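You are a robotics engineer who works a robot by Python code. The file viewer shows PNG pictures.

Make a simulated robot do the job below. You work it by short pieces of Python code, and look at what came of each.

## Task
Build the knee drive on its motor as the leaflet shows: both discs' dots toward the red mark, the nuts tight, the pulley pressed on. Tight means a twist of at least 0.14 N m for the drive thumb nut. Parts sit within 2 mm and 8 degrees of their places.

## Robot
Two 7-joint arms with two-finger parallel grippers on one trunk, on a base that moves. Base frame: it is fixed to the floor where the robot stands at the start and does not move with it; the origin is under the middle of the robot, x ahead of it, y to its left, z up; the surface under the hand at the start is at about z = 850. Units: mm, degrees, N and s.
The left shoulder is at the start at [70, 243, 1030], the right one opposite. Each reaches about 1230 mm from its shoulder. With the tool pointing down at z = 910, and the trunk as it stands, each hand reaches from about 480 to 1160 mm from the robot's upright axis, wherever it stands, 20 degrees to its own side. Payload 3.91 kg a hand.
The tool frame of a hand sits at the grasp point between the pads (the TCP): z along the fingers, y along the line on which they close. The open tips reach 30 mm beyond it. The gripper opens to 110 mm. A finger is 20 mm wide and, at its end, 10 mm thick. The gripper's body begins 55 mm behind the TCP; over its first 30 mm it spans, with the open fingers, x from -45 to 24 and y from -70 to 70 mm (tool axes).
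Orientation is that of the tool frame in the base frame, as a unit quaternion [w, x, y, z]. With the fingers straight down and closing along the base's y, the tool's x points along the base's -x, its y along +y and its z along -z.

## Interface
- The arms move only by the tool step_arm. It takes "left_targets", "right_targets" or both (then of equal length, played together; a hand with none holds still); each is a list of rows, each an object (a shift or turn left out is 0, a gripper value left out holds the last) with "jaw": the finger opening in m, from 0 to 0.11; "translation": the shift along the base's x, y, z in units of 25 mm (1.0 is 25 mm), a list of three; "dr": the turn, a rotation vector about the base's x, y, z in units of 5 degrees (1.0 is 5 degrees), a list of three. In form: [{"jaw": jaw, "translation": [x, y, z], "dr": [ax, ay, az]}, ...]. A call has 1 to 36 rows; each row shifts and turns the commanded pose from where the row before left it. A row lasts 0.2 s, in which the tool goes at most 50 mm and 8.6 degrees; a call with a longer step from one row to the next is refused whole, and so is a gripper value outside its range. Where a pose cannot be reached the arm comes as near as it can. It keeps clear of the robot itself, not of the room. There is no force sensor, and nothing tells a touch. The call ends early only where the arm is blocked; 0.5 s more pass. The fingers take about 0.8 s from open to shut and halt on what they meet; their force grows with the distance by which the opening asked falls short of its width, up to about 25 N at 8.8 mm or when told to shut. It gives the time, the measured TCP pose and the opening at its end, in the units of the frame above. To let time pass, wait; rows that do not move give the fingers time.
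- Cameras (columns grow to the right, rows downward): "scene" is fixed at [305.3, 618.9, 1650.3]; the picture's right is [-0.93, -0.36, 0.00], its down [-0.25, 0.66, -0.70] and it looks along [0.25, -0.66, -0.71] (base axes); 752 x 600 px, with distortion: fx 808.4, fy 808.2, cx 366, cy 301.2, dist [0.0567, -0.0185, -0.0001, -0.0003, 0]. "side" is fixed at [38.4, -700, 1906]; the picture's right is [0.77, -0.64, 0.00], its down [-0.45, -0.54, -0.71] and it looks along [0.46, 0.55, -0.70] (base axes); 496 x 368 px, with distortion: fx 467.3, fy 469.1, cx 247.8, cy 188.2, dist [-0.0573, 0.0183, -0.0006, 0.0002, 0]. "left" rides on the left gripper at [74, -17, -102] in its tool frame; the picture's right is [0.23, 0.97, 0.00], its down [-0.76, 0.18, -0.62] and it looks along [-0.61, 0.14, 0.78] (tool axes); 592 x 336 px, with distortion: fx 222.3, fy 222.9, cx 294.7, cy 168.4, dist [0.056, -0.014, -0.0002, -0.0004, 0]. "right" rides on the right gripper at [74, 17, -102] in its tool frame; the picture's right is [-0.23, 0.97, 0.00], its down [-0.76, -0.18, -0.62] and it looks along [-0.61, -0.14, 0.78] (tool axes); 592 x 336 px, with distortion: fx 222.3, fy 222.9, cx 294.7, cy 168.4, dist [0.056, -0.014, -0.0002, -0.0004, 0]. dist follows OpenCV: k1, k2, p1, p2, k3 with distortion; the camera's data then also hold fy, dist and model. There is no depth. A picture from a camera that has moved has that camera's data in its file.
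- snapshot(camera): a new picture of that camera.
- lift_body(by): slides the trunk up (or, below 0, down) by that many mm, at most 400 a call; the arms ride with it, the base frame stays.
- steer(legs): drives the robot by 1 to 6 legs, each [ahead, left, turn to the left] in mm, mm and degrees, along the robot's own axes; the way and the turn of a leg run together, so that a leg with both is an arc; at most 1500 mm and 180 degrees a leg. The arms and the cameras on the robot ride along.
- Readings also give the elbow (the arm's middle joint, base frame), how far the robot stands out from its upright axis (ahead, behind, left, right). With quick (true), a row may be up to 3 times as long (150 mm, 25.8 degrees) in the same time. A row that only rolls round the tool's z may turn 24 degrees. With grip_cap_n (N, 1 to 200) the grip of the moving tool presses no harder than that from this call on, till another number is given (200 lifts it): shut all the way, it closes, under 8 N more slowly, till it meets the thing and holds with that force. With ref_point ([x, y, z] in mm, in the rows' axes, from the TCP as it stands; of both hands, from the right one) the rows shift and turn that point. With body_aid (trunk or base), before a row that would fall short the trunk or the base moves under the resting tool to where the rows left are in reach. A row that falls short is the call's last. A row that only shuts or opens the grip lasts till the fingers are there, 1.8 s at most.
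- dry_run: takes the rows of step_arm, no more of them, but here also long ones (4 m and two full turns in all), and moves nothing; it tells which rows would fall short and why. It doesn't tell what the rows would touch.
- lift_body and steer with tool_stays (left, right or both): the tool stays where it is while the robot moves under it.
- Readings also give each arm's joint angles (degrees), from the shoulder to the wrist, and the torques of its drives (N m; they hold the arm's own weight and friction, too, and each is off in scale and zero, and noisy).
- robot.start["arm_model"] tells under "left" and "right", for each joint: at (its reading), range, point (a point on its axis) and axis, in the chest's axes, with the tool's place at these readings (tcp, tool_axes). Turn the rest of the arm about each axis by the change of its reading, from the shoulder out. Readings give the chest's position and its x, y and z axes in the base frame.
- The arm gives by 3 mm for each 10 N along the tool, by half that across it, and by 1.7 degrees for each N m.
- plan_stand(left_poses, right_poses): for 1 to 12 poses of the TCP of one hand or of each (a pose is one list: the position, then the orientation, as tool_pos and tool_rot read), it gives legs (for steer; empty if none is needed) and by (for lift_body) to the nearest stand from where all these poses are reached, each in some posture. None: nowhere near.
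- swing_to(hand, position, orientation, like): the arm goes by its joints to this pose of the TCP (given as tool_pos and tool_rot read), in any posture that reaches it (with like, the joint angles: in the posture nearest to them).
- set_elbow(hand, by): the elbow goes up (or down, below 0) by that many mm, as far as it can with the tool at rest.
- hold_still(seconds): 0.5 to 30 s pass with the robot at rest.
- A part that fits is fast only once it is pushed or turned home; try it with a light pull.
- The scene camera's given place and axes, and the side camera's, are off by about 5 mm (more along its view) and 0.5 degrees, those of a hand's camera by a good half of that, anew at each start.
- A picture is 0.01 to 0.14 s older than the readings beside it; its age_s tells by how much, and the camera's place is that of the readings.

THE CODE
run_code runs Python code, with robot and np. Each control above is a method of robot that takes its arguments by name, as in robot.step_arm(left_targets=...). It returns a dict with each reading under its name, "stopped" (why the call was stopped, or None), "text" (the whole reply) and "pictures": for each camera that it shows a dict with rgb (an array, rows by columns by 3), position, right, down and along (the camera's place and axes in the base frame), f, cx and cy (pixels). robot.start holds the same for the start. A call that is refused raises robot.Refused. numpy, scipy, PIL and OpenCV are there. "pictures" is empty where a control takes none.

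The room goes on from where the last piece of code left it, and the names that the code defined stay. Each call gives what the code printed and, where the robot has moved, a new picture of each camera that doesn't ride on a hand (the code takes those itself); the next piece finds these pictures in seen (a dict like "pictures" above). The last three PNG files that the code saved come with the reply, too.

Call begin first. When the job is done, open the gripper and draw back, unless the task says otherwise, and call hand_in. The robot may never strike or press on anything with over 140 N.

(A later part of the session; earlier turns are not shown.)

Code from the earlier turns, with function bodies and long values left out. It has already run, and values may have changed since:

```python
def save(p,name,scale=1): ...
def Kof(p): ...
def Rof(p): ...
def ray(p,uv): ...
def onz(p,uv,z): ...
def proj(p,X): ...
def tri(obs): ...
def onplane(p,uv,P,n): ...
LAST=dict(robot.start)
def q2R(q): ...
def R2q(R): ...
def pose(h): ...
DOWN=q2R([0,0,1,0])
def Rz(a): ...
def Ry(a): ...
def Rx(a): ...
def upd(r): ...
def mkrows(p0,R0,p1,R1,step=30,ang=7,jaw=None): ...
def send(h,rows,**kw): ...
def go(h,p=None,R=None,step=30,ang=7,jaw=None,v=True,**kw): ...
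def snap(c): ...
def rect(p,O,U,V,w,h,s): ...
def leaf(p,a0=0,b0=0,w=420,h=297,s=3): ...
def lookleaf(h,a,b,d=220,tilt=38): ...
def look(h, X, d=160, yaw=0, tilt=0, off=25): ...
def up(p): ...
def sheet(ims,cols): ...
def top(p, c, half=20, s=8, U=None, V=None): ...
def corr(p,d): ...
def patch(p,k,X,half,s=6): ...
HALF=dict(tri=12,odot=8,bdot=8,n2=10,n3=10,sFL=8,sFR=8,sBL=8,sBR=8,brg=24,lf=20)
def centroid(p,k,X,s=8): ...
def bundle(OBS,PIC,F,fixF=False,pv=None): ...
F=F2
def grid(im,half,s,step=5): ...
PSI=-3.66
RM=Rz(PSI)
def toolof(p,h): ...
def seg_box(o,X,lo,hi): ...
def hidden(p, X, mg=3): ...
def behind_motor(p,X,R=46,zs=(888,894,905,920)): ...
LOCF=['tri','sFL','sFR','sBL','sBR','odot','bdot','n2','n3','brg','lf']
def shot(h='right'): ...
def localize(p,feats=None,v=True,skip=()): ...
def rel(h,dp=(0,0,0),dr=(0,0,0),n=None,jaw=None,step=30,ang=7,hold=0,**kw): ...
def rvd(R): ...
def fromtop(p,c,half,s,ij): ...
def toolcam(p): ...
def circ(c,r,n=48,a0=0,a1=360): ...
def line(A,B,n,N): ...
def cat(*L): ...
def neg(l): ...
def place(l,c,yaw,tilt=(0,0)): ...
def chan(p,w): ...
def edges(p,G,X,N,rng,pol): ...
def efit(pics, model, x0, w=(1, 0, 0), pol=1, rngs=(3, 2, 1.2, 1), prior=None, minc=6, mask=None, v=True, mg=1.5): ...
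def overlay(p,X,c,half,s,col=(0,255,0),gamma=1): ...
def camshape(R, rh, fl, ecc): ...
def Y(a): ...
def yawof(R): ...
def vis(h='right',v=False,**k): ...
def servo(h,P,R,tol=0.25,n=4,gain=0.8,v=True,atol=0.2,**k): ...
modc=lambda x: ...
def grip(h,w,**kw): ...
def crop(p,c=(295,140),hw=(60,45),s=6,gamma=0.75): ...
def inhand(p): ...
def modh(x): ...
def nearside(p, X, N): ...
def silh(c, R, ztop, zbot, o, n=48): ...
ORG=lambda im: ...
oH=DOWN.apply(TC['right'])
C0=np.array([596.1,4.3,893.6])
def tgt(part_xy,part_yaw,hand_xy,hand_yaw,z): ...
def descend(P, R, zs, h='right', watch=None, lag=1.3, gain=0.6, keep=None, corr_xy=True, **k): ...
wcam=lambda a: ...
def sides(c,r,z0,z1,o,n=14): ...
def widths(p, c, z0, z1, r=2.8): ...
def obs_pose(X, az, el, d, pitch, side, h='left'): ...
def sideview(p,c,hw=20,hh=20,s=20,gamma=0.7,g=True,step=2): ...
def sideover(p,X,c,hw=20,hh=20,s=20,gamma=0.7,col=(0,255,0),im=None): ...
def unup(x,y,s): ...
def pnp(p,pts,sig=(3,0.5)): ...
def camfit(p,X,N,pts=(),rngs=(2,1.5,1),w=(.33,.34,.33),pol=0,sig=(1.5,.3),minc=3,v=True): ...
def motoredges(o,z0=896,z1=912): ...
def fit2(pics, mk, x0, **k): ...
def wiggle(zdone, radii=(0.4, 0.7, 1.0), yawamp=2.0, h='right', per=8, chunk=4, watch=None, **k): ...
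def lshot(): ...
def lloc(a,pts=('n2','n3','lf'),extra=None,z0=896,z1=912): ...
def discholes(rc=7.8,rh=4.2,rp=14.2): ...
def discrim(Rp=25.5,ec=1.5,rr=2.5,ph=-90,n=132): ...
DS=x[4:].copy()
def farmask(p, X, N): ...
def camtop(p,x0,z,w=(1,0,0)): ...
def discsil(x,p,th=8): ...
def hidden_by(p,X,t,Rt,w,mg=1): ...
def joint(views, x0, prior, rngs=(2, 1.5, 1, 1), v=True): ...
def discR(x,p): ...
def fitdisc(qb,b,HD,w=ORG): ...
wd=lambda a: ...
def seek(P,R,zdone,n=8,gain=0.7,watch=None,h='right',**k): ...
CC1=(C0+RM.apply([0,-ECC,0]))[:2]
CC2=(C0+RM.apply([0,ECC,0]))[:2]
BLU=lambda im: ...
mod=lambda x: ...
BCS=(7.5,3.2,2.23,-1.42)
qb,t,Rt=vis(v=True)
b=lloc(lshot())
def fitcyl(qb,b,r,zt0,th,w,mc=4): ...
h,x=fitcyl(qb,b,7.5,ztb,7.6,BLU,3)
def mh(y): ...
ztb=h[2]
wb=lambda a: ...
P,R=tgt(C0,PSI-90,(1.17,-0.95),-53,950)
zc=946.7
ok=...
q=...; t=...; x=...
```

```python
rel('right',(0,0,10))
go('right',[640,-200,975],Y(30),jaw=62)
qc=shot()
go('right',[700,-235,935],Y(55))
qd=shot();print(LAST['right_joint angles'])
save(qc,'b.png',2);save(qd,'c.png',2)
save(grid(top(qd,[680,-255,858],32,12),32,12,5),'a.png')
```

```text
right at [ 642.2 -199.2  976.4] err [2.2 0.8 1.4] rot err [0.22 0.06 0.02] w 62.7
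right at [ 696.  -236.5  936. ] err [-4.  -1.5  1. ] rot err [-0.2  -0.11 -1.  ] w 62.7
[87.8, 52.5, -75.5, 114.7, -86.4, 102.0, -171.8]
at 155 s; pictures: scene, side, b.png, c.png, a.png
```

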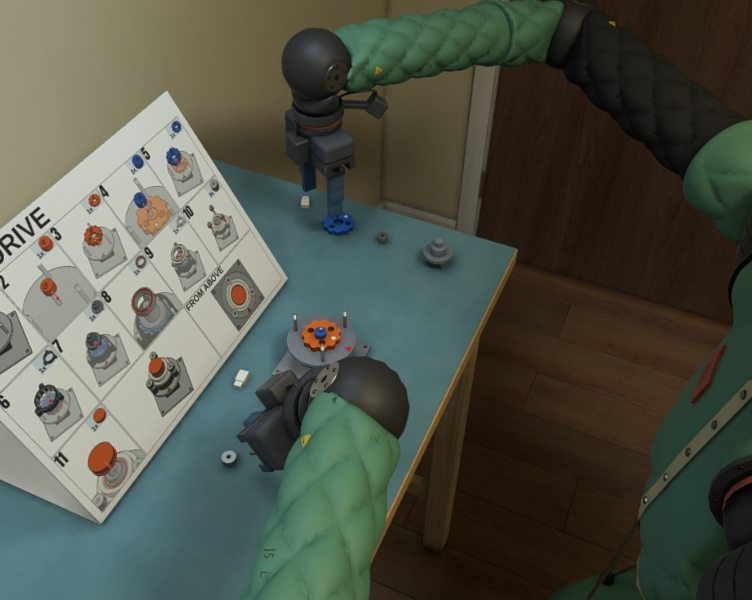

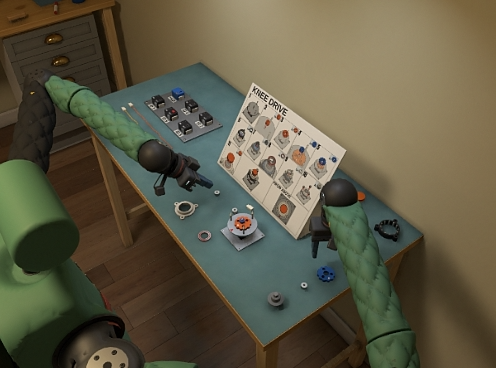

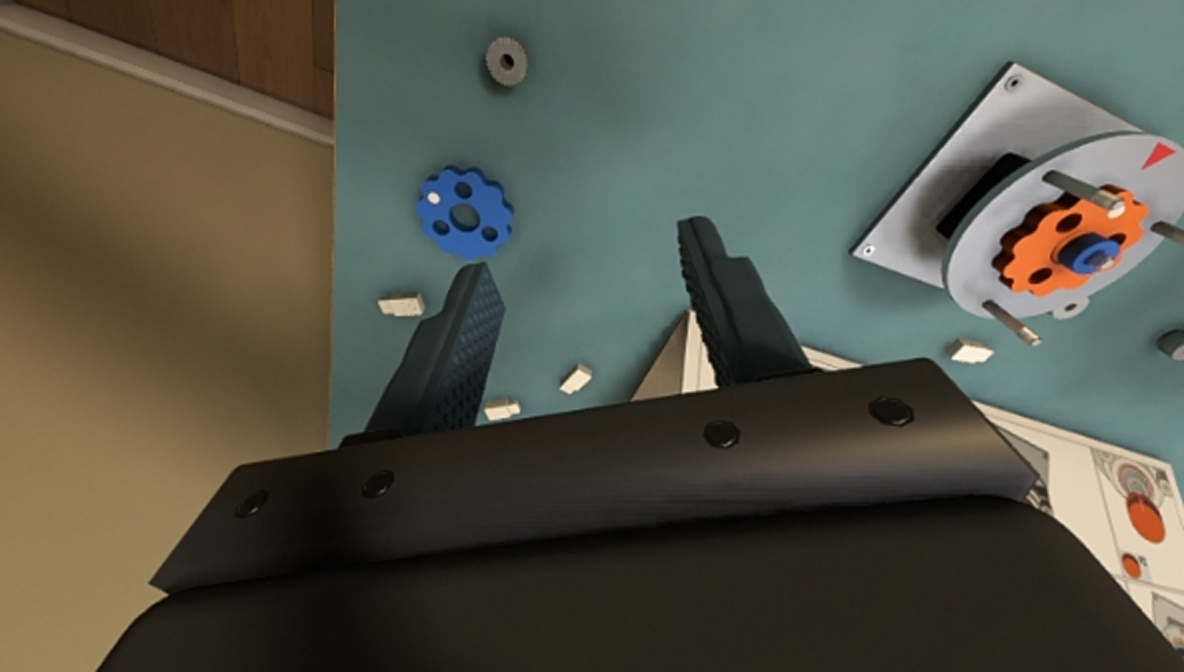

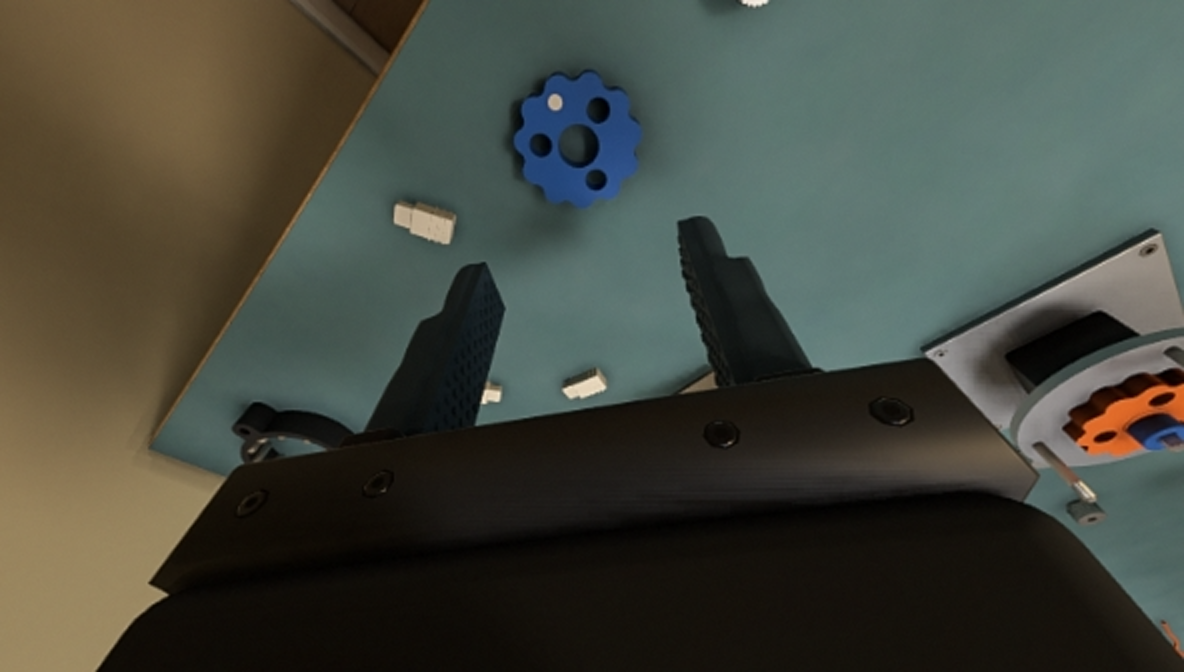

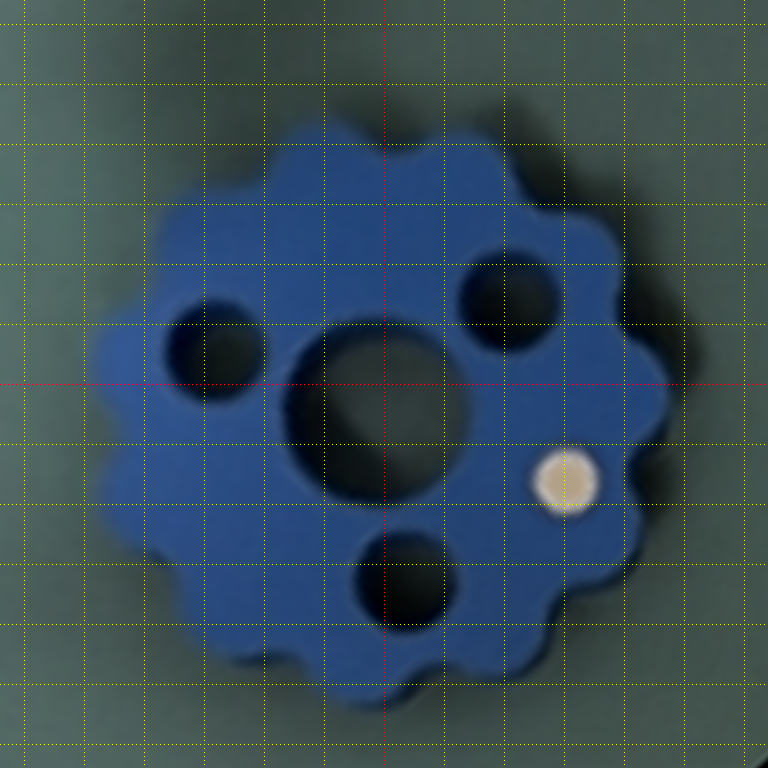

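```python
DISCB=cat(discholes(*DS[:3]),discrim(*DS[3:6],90))
qc=localize(qc,feats=['sFR','sBR','tri','bdot'])
x=efit([qc],lambda x:place(DISCB,[x[0],x[1],858],x[2]),[677.8,-252,69.5],w=BLU,minc=3,mask=farmask,rngs=(4,3,2,1))
BD=np.array([x[0],x[1],858,x[2]])
im=overlay(qc,place(DISCB,BD[:3],BD[3])[0],BD[:3],30,12)
HALF['n1']=10;F['n1']=onz(qc,(507/2,62/2),861.8);F['n1']=onz(qc,centroid(qc,'n1',F['n1']),861.8);print(F['n1']);LOCF.append('n1')
P,R=tgt(BD,BD[3],(0,0.25),65.45,905);print(P,yawof(R))
go('right',P+[0,0,25],R);go('right',P,R,step=12)
def discpose(q,x0,M_=None,w=BLU,z=858):
    x=efit([q],lambda x:place(DISCB if M_ is None else M_,[x[0],x[1],z],x[2]),[x0[0],x0[1],x0[3]],w=w,minc=3,mask=farmask,rngs=(4,3,2,1));return np.array([x[0],x[1],z,x[2]])
q,t,Rt=vis(v=True);B2=discpose(q,BD);print(t,pose('right')[0])
save(np.hstack([im,overlay(q,place(DISCB,B2[:3],B2[3])[0],BD[:3],30,12)]),'a.png');save(q,'b.png',2)
```

```text
loc d [ 1.46  0.38 -0.12 -0.07  0.1  -0.01] {'sFR': 0.08, 'sBR': 0.16, 'bdot': 0.04}
fit [ 677.95 -251.77   69.44] n 110 mad 0.108
[ 603.74 -242.2   861.8 ]
[ 677.97 -252.02  905.  ] 3.9850889531299036
right at [ 679.1 -250.1  927. ] err [ 1.13  1.92 -3.  ] rot err [ 0.   0.  -0.2] w 62.7
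right at [ 676.1 -251.9  907.6] err [-1.87  0.12  2.6 ] rot err [0.11 0.   0.37] w 62.7
loc d [ 1.95 -0.28  0.03  0.03  0.09  0.02] {'bdot': 0.02}
fit [ 677.78 -252.     69.61] n 126 mad 0.204
[ 675.2  -250.76  906.84] [ 676.1 -251.9  907.6]
at 158 s; pictures: scene, side, a.png, b.png
```

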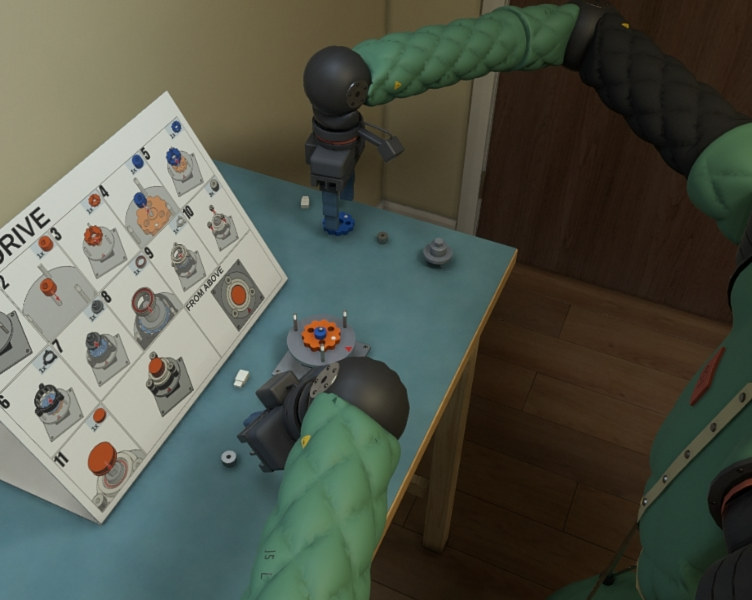

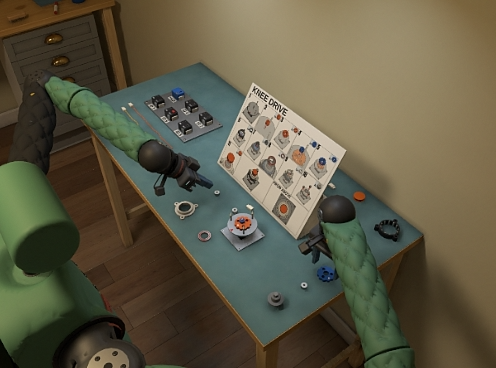

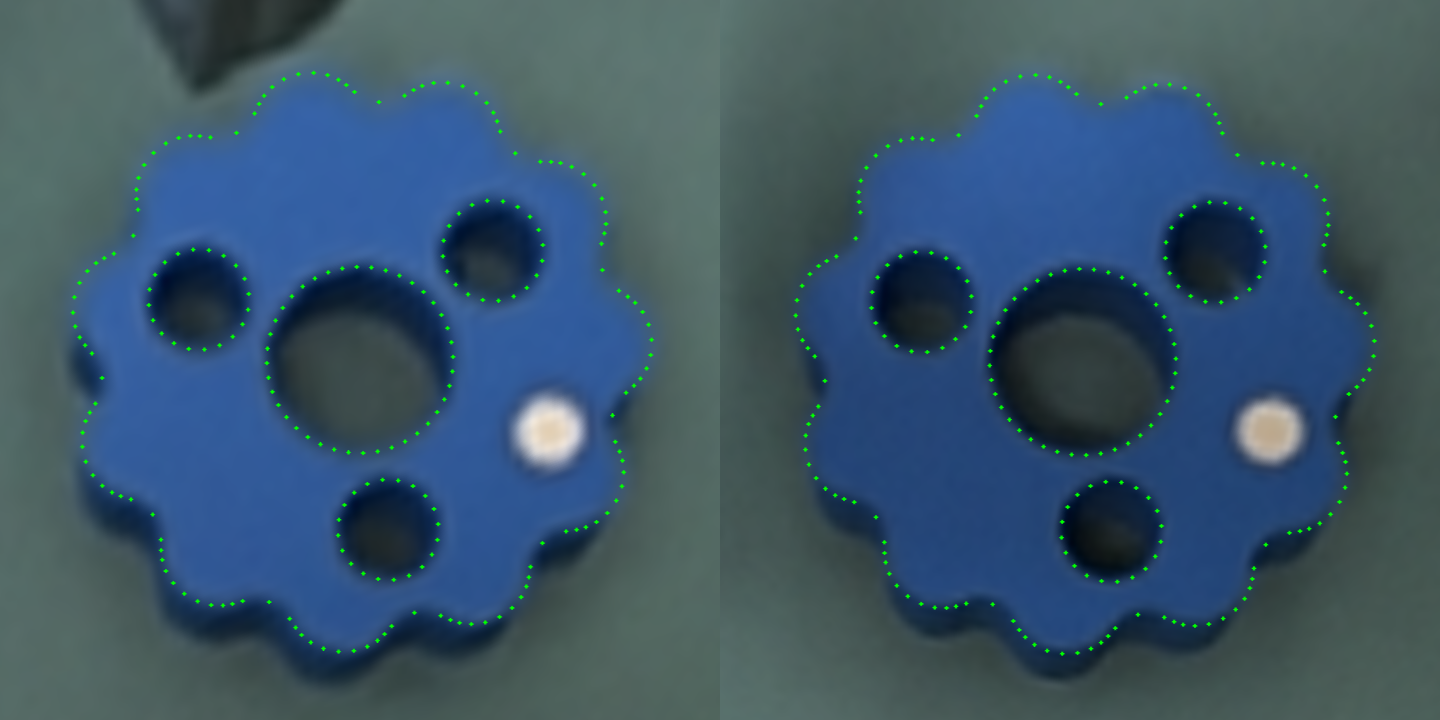

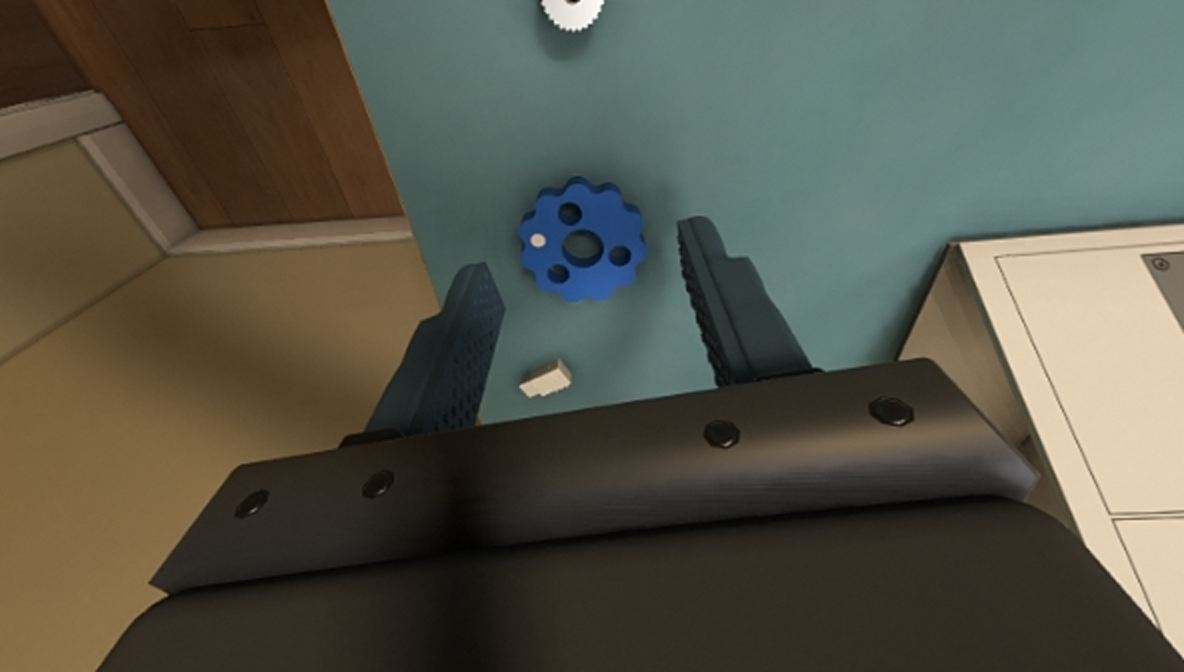

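```python
def hfit(q,M_,x0,w,mc=3,prior=None): return efit([inhand(q)],lambda x:place(M_,x[:3],x[3]),x0,w=w,mask=farmask,minc=mc,prior=prior)
Rh=(Rt*DOWN.inv()).inv()
x=hfit(q,DISCB,np.r_[Rh.apply(B2[:3]-t),B2[3]-yawof(Rt)],BLU)
d=Rh.inv().apply([x[0]-0.2,x[1]-0.25,0]);rel('right',(d[0],d[1],-20),(0,0,x[3]-65.45),step=8)
q=shot();x=hfit(q,DISCB,[0,.25,x[2]+20,65.45],BLU);print(pose('right')[0],toolof(q,'right')[0])
zest=np.mean([858-x[2]-0.5,pose('right')[0][2],toolof(q,'right')[0][2]]);print('z',zest)
d=Rh.inv().apply([x[0]-0.2,x[1]-0.25,0]);rel('right',(d[0],d[1],881.5-zest),step=8)
q=shot();x=hfit(q,DISCB,[0,.25,-23.5,65.45],BLU);print(pose('right')[0],toolof(q,'right')[0])
grip('right',0,grip_cap_n=20)
rel('right',(0,0,30),step=10);LOCF.remove('bdot')
q=shot();x=hfit(q,DISCB,x,BLU)
go('right',[600,-150,930],Y(-35))
go('right',[520,-110,905],Y(-69))
q,t,Rt=vis(v=True);print(t);x=hfit(q,DISCB,x,BLU)
save(q,'a.png',2)
```

```text
fit [  3.4   -1.84 -50.59  65.2 ] n 126 mad 0.101
fit [ -0.53   0.42 -29.98  65.11] n 128 mad 0.099
[ 679.1 -254.9  885.6] [ 679.98 -255.66  886.67]
z 886.5832093801654
fit [  0.52  -0.05 -25.97  65.12] n 128 mad 0.095
[ 678.1 -254.3  881.2] [ 677.92 -254.4   881.57]
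width 47.0
fit [ -0.16   0.37 -24.72  65.78] n 107 mad 0.1
right at [ 601.6 -151.   932.2] err [ 1.6 -1.   2.2] rot err [-0.22  0.07  0.09] w 47.0
right at [ 520.1 -110.   904.3] err [ 0.1  0.  -0.7] rot err [0.19 0.28 0.19] w 47.0
no features
[ 519.26 -110.27  903.84]
fit [ -0.     0.35 -24.99  65.64] n 111 mad 0.1
at 164 s; pictures: scene, side, a.png
```

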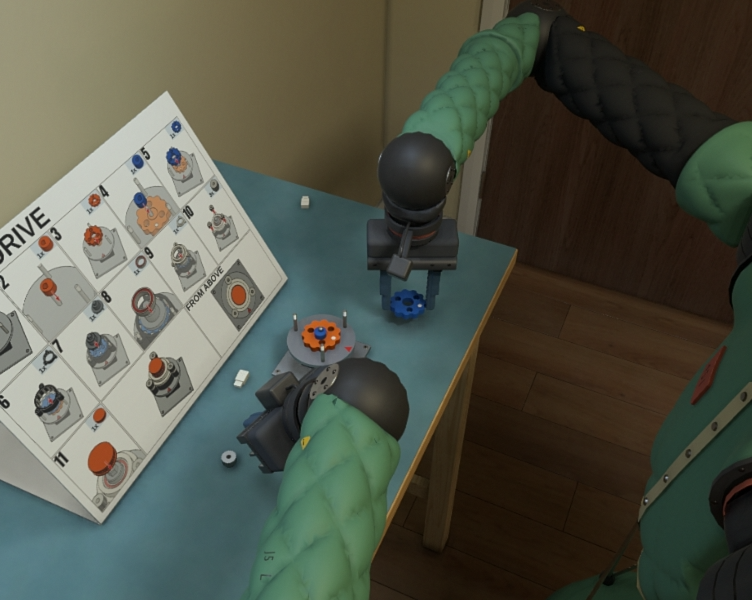

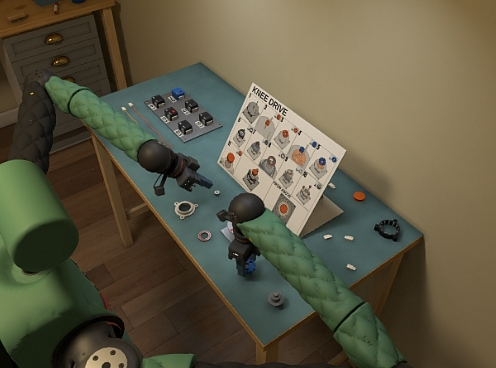

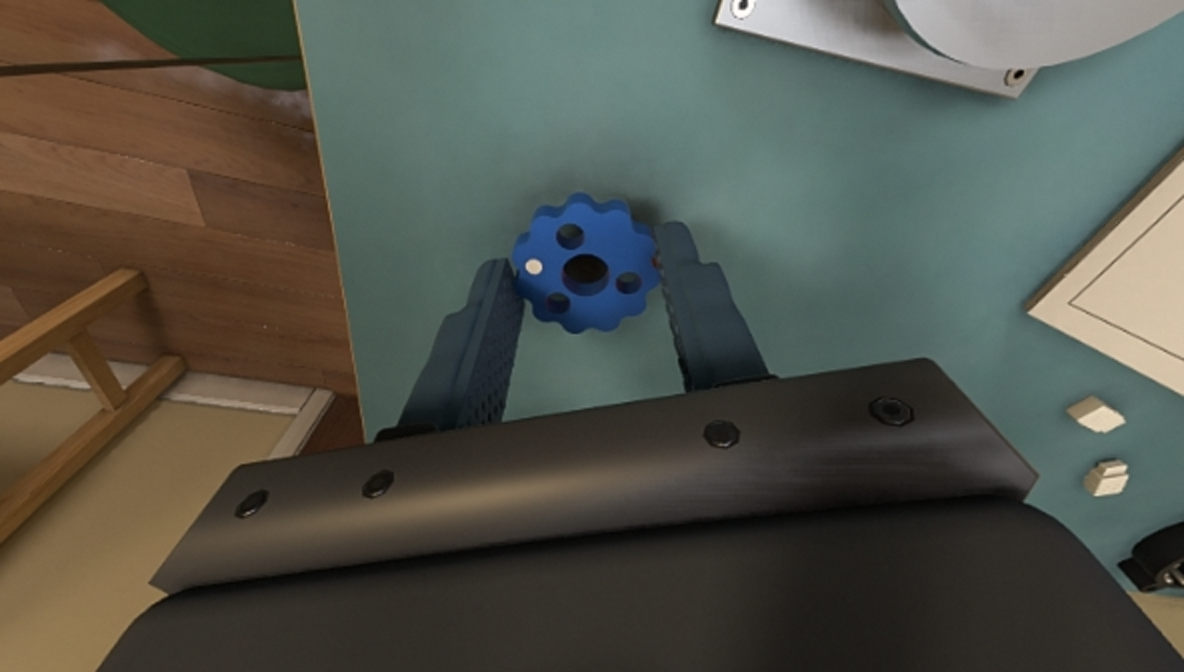

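```python
z=np.mean([t[2],pose('right')[0][2]])
rel('right',(0,0,884-z),step=8);rel('right',(0,0,-3),n=2);print(pose('right')[0])
grip('right',62)
rel('right',(0,0,25),step=10)
go('right',[520,-110,910],Y(-3.5))
q,t,Rt=vis(v=True);B2=discpose(q,[520,-110,858,-3.4])
P,R=tgt(B2,B2[3],(0.1,0.3),0.2,900)
servo('right',P,R,n=1)
pics=descend(P,R,[890,884,881.3],lag=2)
q=pics[-1];t,Rt=toolof(q,'right');x=hfit(q,DISCB,[0,.25,-23.5,0],BLU)
grip('right',0,grip_cap_n=20)
rel('right',(0,0,30),step=10)
q=shot();HB=hfit(q,DISCB,x,BLU)
rel('right',(0,0,60))
go('right',[596,5.7,972],Y(PSI));go('right',[596,5.7,957],Y(PSI),step=10)
qb,t,Rt=vis(v=True);b=lloc(lshot(),z0=903,z1=914)
def discR(x,p):
    X,N=place(CURD,x[:3],x[3],x[4:6]);return X,N,~farmask(p,X,N)
CURD=DISCB
HB,x=fitdisc(qb,b,HB,w=BLU)
X,N=place(discrim(*DS[3:6],90),x[:3],x[3],x[4:6]);X[farmask(b,X,N),2]-=x[6]
save(np.hstack([overlay(inhand(qb),place(DISCB,HB[:3],HB[3])[0],HB[:3],32,10,gamma=.8),sideover(b,X,[596.1,4.3,925],28,20,16)]),'a.png')
```

```text
[ 518.5 -108.9  881.8]
width 62.6
right at [ 520.2 -110.   909.2] err [ 0.2  0.  -0.8] rot err [-0.35 -0.1   0.06] w 62.6
loc d [ 1.93  0.88  0.47 -0.09 -0.01  0.09] {'tri': 0.02, 'sFL': 0.03, 'sFR': 0.04}
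fit [ 519.92 -107.1    -3.1 ] n 128 mad 0.11
servo 1 left over [ 0.75  0.53 -0.24] [-0.08 -0.18  0.07]
z cmd 890.0 lag 1.74 xy err [-0.95 -1.03] rot [ 0.16  0.08 -0.26] w 62.6 
z cmd 884.0 lag 1.24 xy err [-0.18 -0.12] rot [ 0.21  0.08 -0.21] w 62.6 
z cmd 881.3 lag 0.77 xy err [0.52 0.59] rot [ 0.05  0.06 -0.28] w 62.6 
fit [ -0.53  -0.54 -24.34   0.47] n 125 mad 0.098
width 47.4
fit [ -0.55   0.46 -23.98   0.41] n 112 mad 0.101
right at [597.1   4.3 971.6] err [ 1.1 -1.4 -0.4] rot err [-0.11  0.    0.22] w 47.4
right at [594.5   7.  958.4] err [-1.5  1.3  1.4] rot err [0.   0.   0.22] w 47.4
loc d [ 0.31 -0.53  0.37  0.1  -0.02  0.08] {'tri': 0.07, 'sFL': 0.08, 'sFR': 0.07, 'n2': 0.04, 'n3': 0.04, 'n1': 0.09}
camfit [-0.    0.03  0.01  0.01  0.   -0.01] n 53 mad 0.17364407774082039 pts [-0.06  0.01  0.02 -0.    0.03  0.01]
joint [594.63   6.72 934.49  -3.27  -0.34   0.56   7.89] [115, 15] mad 0.104
in hand [ -0.65   0.49 -23.71   0.28] hand tilt [ 0.04  0.13 -0.  ]
at 179 s; pictures: scene, side, a.png
```

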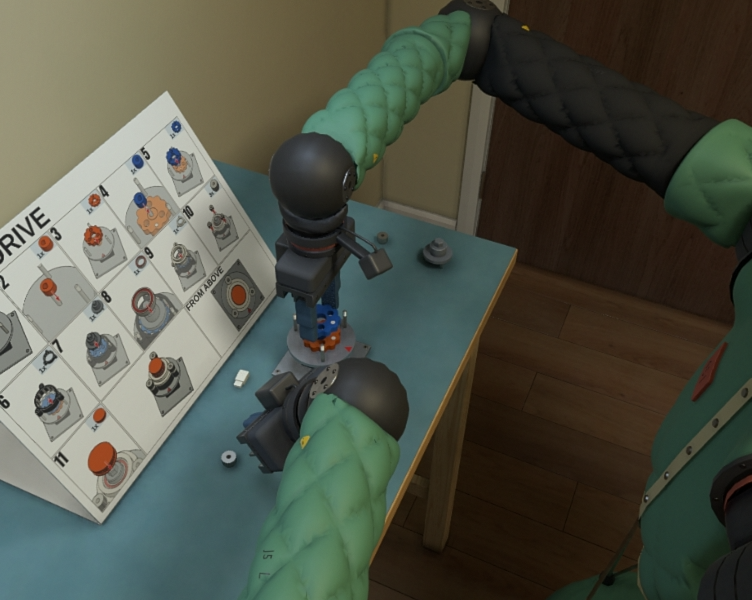

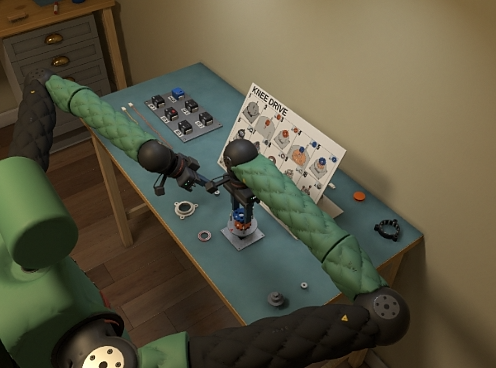

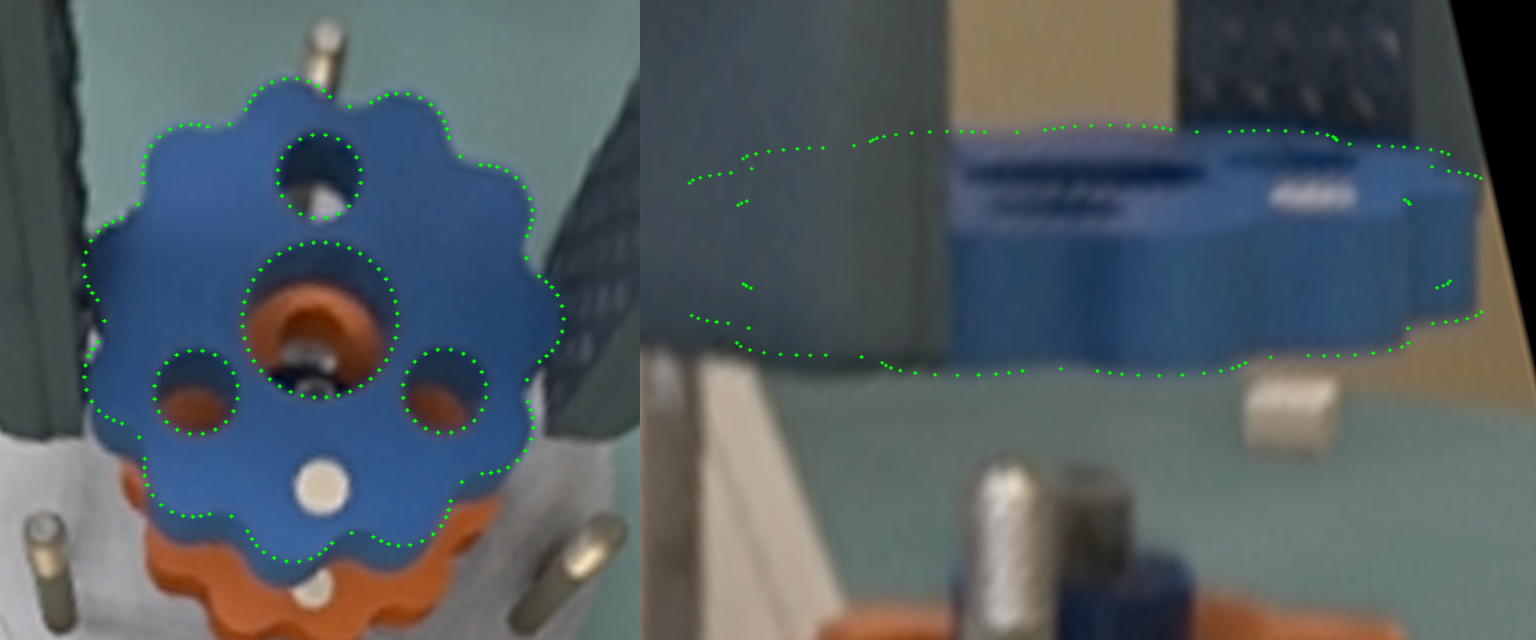

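```python
P,R=tgt([596.25,5.6],PSI,HB[:2],HB[3],948);print(P)
rel('right',(0,0,-8));servo('right',P,R,n=2)
wd=lambda a:efit([inhand(a)],lambda x:place(DISCB,[x[0],x[1],HB[2]],x[2]),HB[[0,1,3]],w=BLU,mask=farmask,minc=3,v=False,rngs=(1.5,1))
zc=940.9
pics=descend(P,R,[zc+4,zc+2,zc+.7,zc-.5,zc-2],watch=wd,lag=3)
ok,q,t,Rt=seek(P,R,zc-0.9,watch=wd,n=2)
if not ok: ok,q,t,Rt=wiggle(zc-0.9,watch=wd,radii=(0.8,1.2),yawamp=0,chunk=2)
print(ok);save(crop(q,hw=(60,50),s=7),'a.png')
```

```text
[596.86   5.06 948.  ]
servo 2 left over [-0.25 -0.01 -0.25] [-0.02 -0.09  0.13]
z cmd 944.9 lag 0.29 xy err [0.71 0.51] rot [-0.12  0.19 -0.12] w 47.4 [-0.68  0.5   0.35]
z cmd 942.9 lag 0.33 xy err [0.22 0.04] rot [-0.1   0.19 -0.11] w 47.4 [-0.72  0.52  0.33]
z cmd 941.6 lag -1.20 xy err [-0.49 -0.24] rot [-0.07  0.16 -0.14] w 47.4 [-0.5   0.47  0.19]
z cmd 940.4 lag 0.71 xy err [0.08 0.22] rot [-0.1   0.24 -0.11] w 47.4 [-0.55  0.48  0.2 ]
z cmd 938.9 lag 2.02 xy err [0.07 0.4 ] rot [-0.07  0.26 -0.11] w 47.4 [-0.54  0.51  0.17]
seek z 940.81 xy err [-0.05  0.58] [-0.51  0.44  0.25]
seek z 940.83 xy err [0.05 0.44] [-0.52  0.49  0.22]
off [0.57 0.57] 0.0 at [597.3    4.85 940.92] yaw -4.0 [-0.56  0.47  0.25]
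off [-0.57  0.57] -0.0 at [596.57   5.49 940.36] yaw -4.1 [-0.53  0.45  0.35]
off [-0.57 -0.57] -0.0 at [596.51   5.24 940.46] yaw -4.1 [-0.52  0.45  0.23]
off [ 0.57 -0.57] 0.0 at [597.14   4.64 938.48] yaw -4.1 [-0.47  0.47  0.4 ]
done at [597.16   4.62 938.72] yaw -4.1
True
at 187 s; pictures: scene, side, a.png
```

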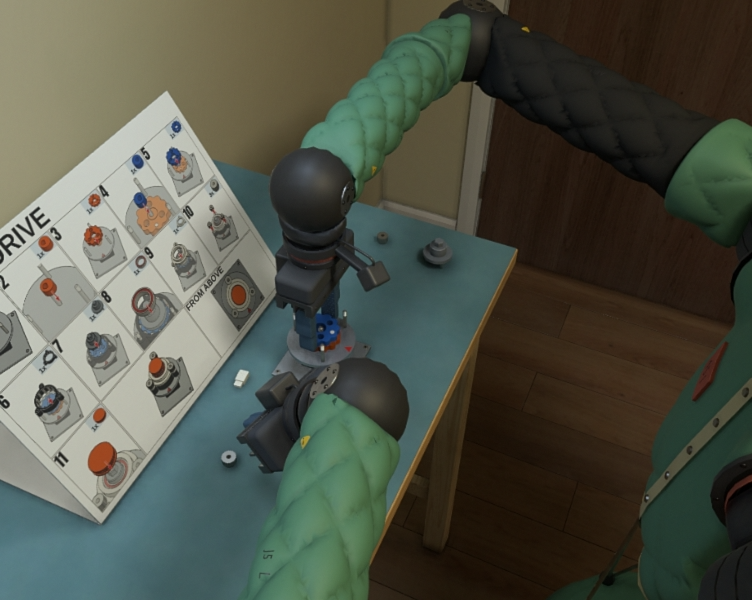

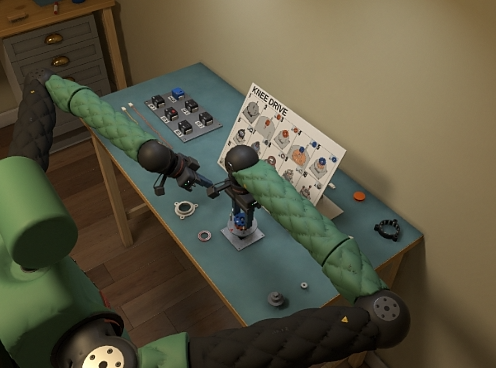

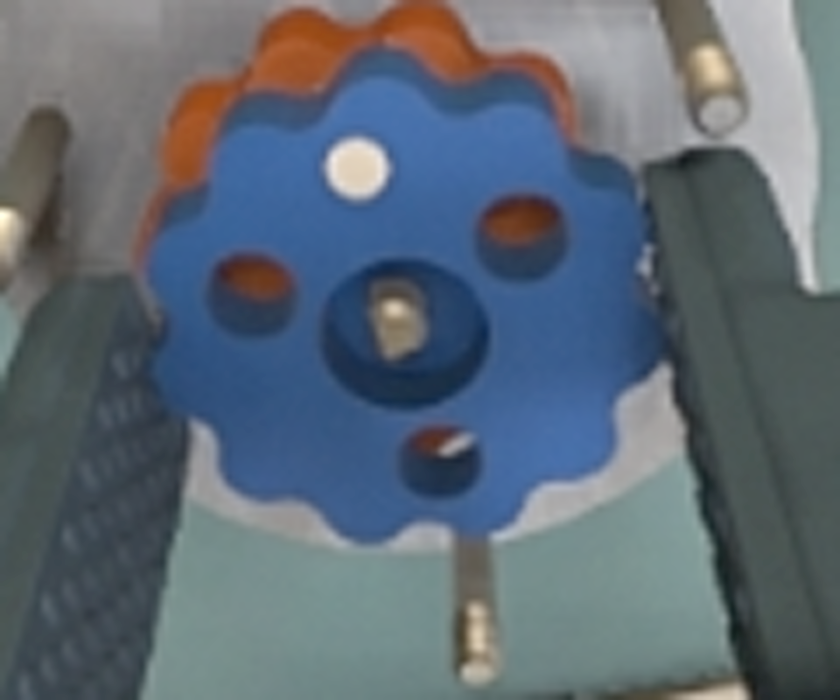

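```python
P,R=tgt(CC2,PSI,(-0.6,0.48),0.28,934);print(P)
rel('right',(0,0,0),(0,0,0.15))
pics=descend(P,R,[937,935.5,934.4],watch=wd,gain=0.6,lag=2)
ok,q,t,Rt=seek(P,R,900,watch=wd,n=1)
pics=descend(P,R,[932.9],watch=wd,gain=0.6,lag=2)
q,t,Rt=vis();print(t,yawof(Rt))
if t[2]<934.2:
    grip('right',58);rel('right',(0,0,35),step=12)
    q,t,Rt=vis(v=True)
    def discstate(q):
        x=efit([q],lambda x:place(DISCB,[x[0],x[1],909.4],x[2]),[*CC2,PSI],w=BLU,mask=farmask,minc=3);print('blue rel motor',RM.inv().apply([x[0],x[1],0]-C0)[:2],x[2]-PSI);return x
    xb=discstate(q)
    a=lloc(lshot(),z0=911,z1=920)
    save(np.hstack([overlay(q,place(discrim(*DS[3:6],-90),[*CC1,901.6],PSI)[0],[C0[0],C0[1],909.4],32,10),sideview(a,[596.1,4.3,905],28,20,16)[0]]),'a.png')
```

```text
[596.76   5.23 934.  ]
z cmd 937.0 lag 0.08 xy err [ 0.37 -0.35] rot [-0.1   0.25 -0.15] w 47.4 [-0.49  0.45  0.22]
z cmd 935.5 lag 0.89 xy err [0.41 0.29] rot [-0.11  0.16 -0.13] w 47.4 [-0.44  0.44  0.25]
z cmd 934.4 lag 0.35 xy err [-0.02 -0.23] rot [-0.1   0.15 -0.12] w 47.4 [-0.43  0.43  0.3 ]
seek z 934.22 xy err [ 0.02 -0.25] [-0.44  0.44  0.33]
z cmd 932.9 lag 0.64 xy err [-0.18  0.3 ] rot [-0.12  0.14 -0.11] w 47.4 [-0.43  0.44  0.3 ]
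[596.57   5.52 933.55] -4.05328873780989
width 58.4
loc d [-0.26 -0.33  0.61  0.04 -0.06  0.09] {'tri': 0.05, 'sFL': 0.05, 'sFR': 0.02, 'n2': 0.06, 'n3': 0.02, 'n1': 0.03}
fit [595.65   5.64  -3.72] n 118 mad 0.199
blue rel motor [-0.53  1.31] -0.060600281100515296
camfit [-0.03 -0.01 -0.01 -0.01  0.01  0.  ] n 44 mad 0.19910211596368046 pts [ 0.01  0.01 -0.   -0.01 -0.01 -0.06]
at 192 s; pictures: scene, side, a.png
```

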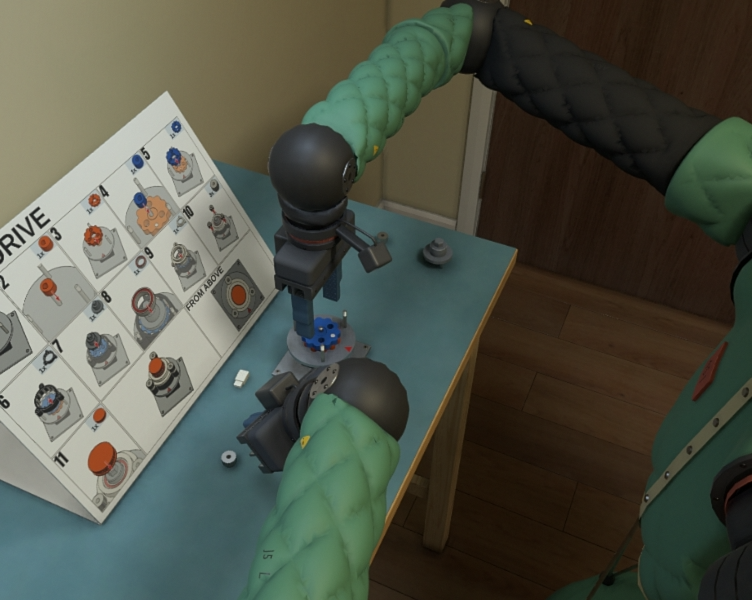

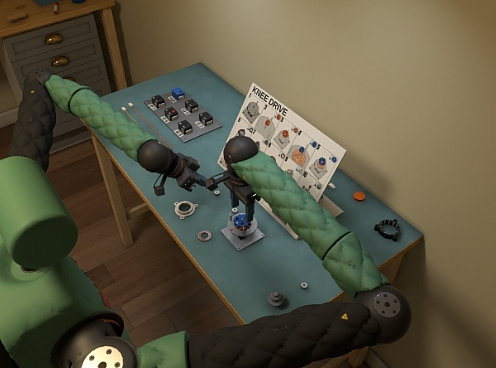

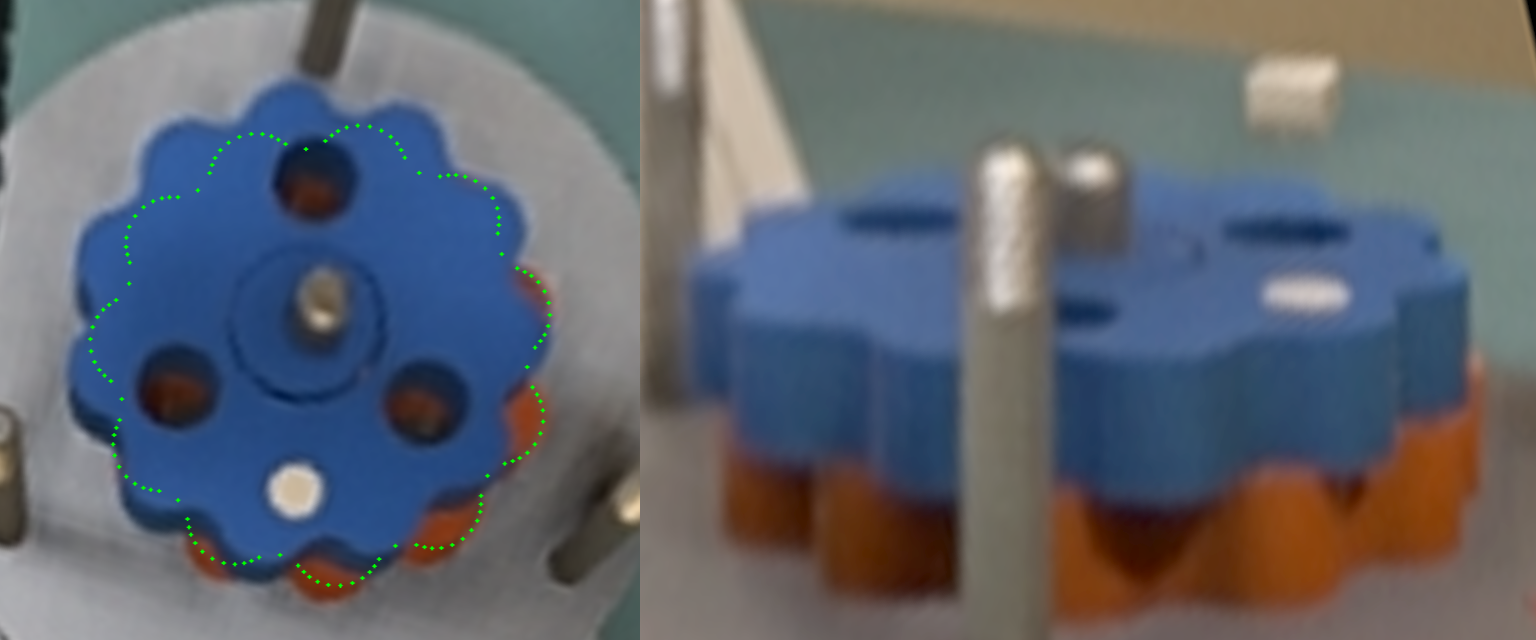

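```python
rel('right',(0,0,25))
go('right',[650,-260,1010],Y(0),jaw=90)
print(robot.dry_run(right_targets=mkrows(*pose('right'),[900,-270,1000],Y(0)))['text'])
go('right',[880,-270,1000],Y(0))
G0=shot();print(LAST['right_joint angles'],LAST['right_elbow'])
def bright(im,g=.6): return (255*(im/255.)**g).astype('u1')
save(bright(G0['rgb'],.7),'a.png',2.5)
```

```text
right at [ 650.4 -261.  1011.3] err [ 0.4 -1.   1.3] rot err [0.23 0.23 0.23] w 89.8
every row is in reach
right at [ 880.7 -270.4 1000.8] err [ 0.7 -0.4  0.8] rot err [-0.23  0.34  0.11] w 89.8
[94.4, 41.8, -78.5, 84.8, -88.1, 104.7, -136.5] [496.6, -577.2, 1071.3]
at 197 s; pictures: scene, side, a.png
```

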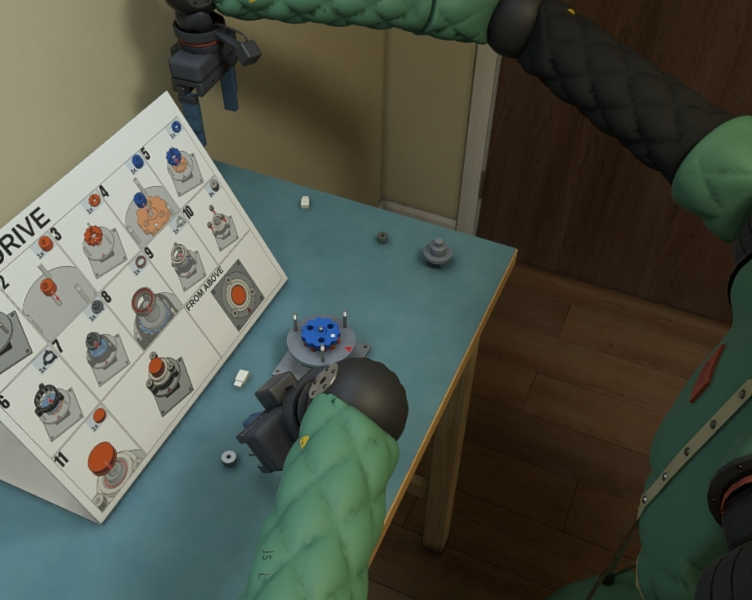

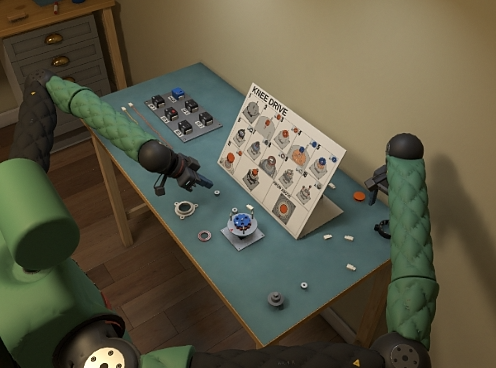

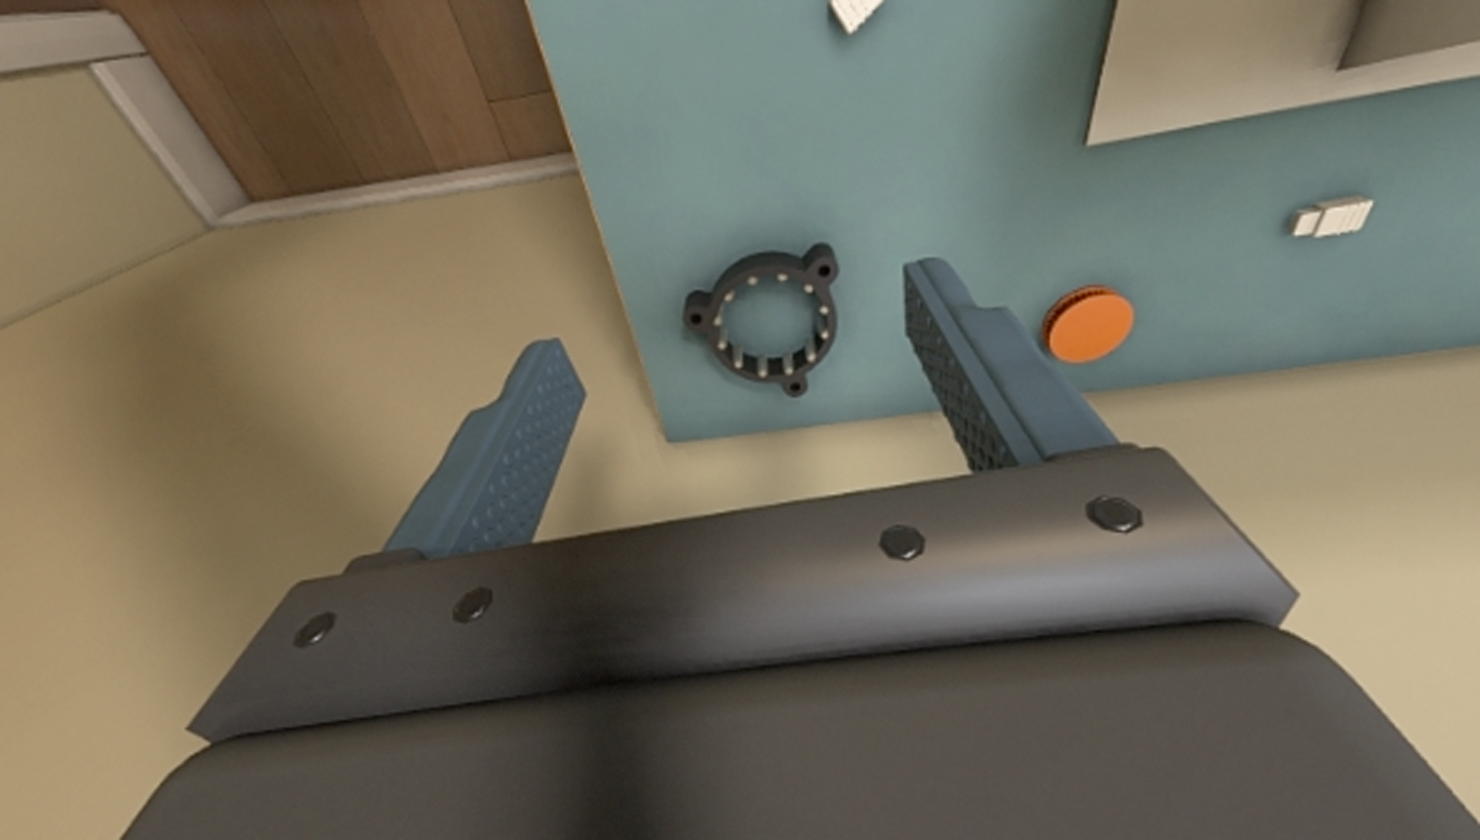

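```python
for n,uv,z in[('far edge',(667,441),850),('far edge',(1470,347),850),('wall floor',(255,203),0),('wall floor',(570,153),0),('side wall',(250,203),0),('stand',(1087,145),850),('stand',(1470,78),850),('ring',(771,322),866),('pulley',(1090,327),863),('lugA',(825,271),866),('lugB',(695,318),866),('lugC',(795,387),866),('conn',(1335,218),856)]:
    print(n,onz(G0,np.array(uv)/2.5,z))
go('right',[940,-265,940],Y(0))
G1=shot();print(LAST['right_joint angles'],LAST['right_elbow'])
save(bright(G1['rgb'],.7),'a.png',2.5)
save(grid(bright(top(G1,[921,-266,866],46,11),.6),46,11,10),'b.png')
```

```text
far edge [1007.89 -341.01  850.  ]
far edge [1035.21   66.55  850.  ]
wall floor [  950.11 -1222.23     0.  ]
wall floor [ 988.42 -609.6     0.  ]
side wall [  948.27 -1231.22     0.  ]
stand [ 894.36 -127.4   850.  ]
stand [903.17   4.75 850.  ]
ring [ 935.35 -265.4   866.  ]
pulley [ 973.21 -119.63  863.  ]
lugA [ 915.94 -237.51  866.  ]
lugB [ 925.52 -299.91  866.  ]
lugC [ 974.62 -260.18  866.  ]
conn [946.31 -27.2  856.  ]
right at [ 940.5 -262.6  938.3] err [ 0.5  2.4 -1.7] rot err [ 0.11  0.   -0.46] w 89.8
[91.3, 37.4, -80.1, 76.1, -92.0, 100.1, -141.0] [521.0, -540.1, 1047.0]
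at 199 s; pictures: scene, side, a.png, b.png
```

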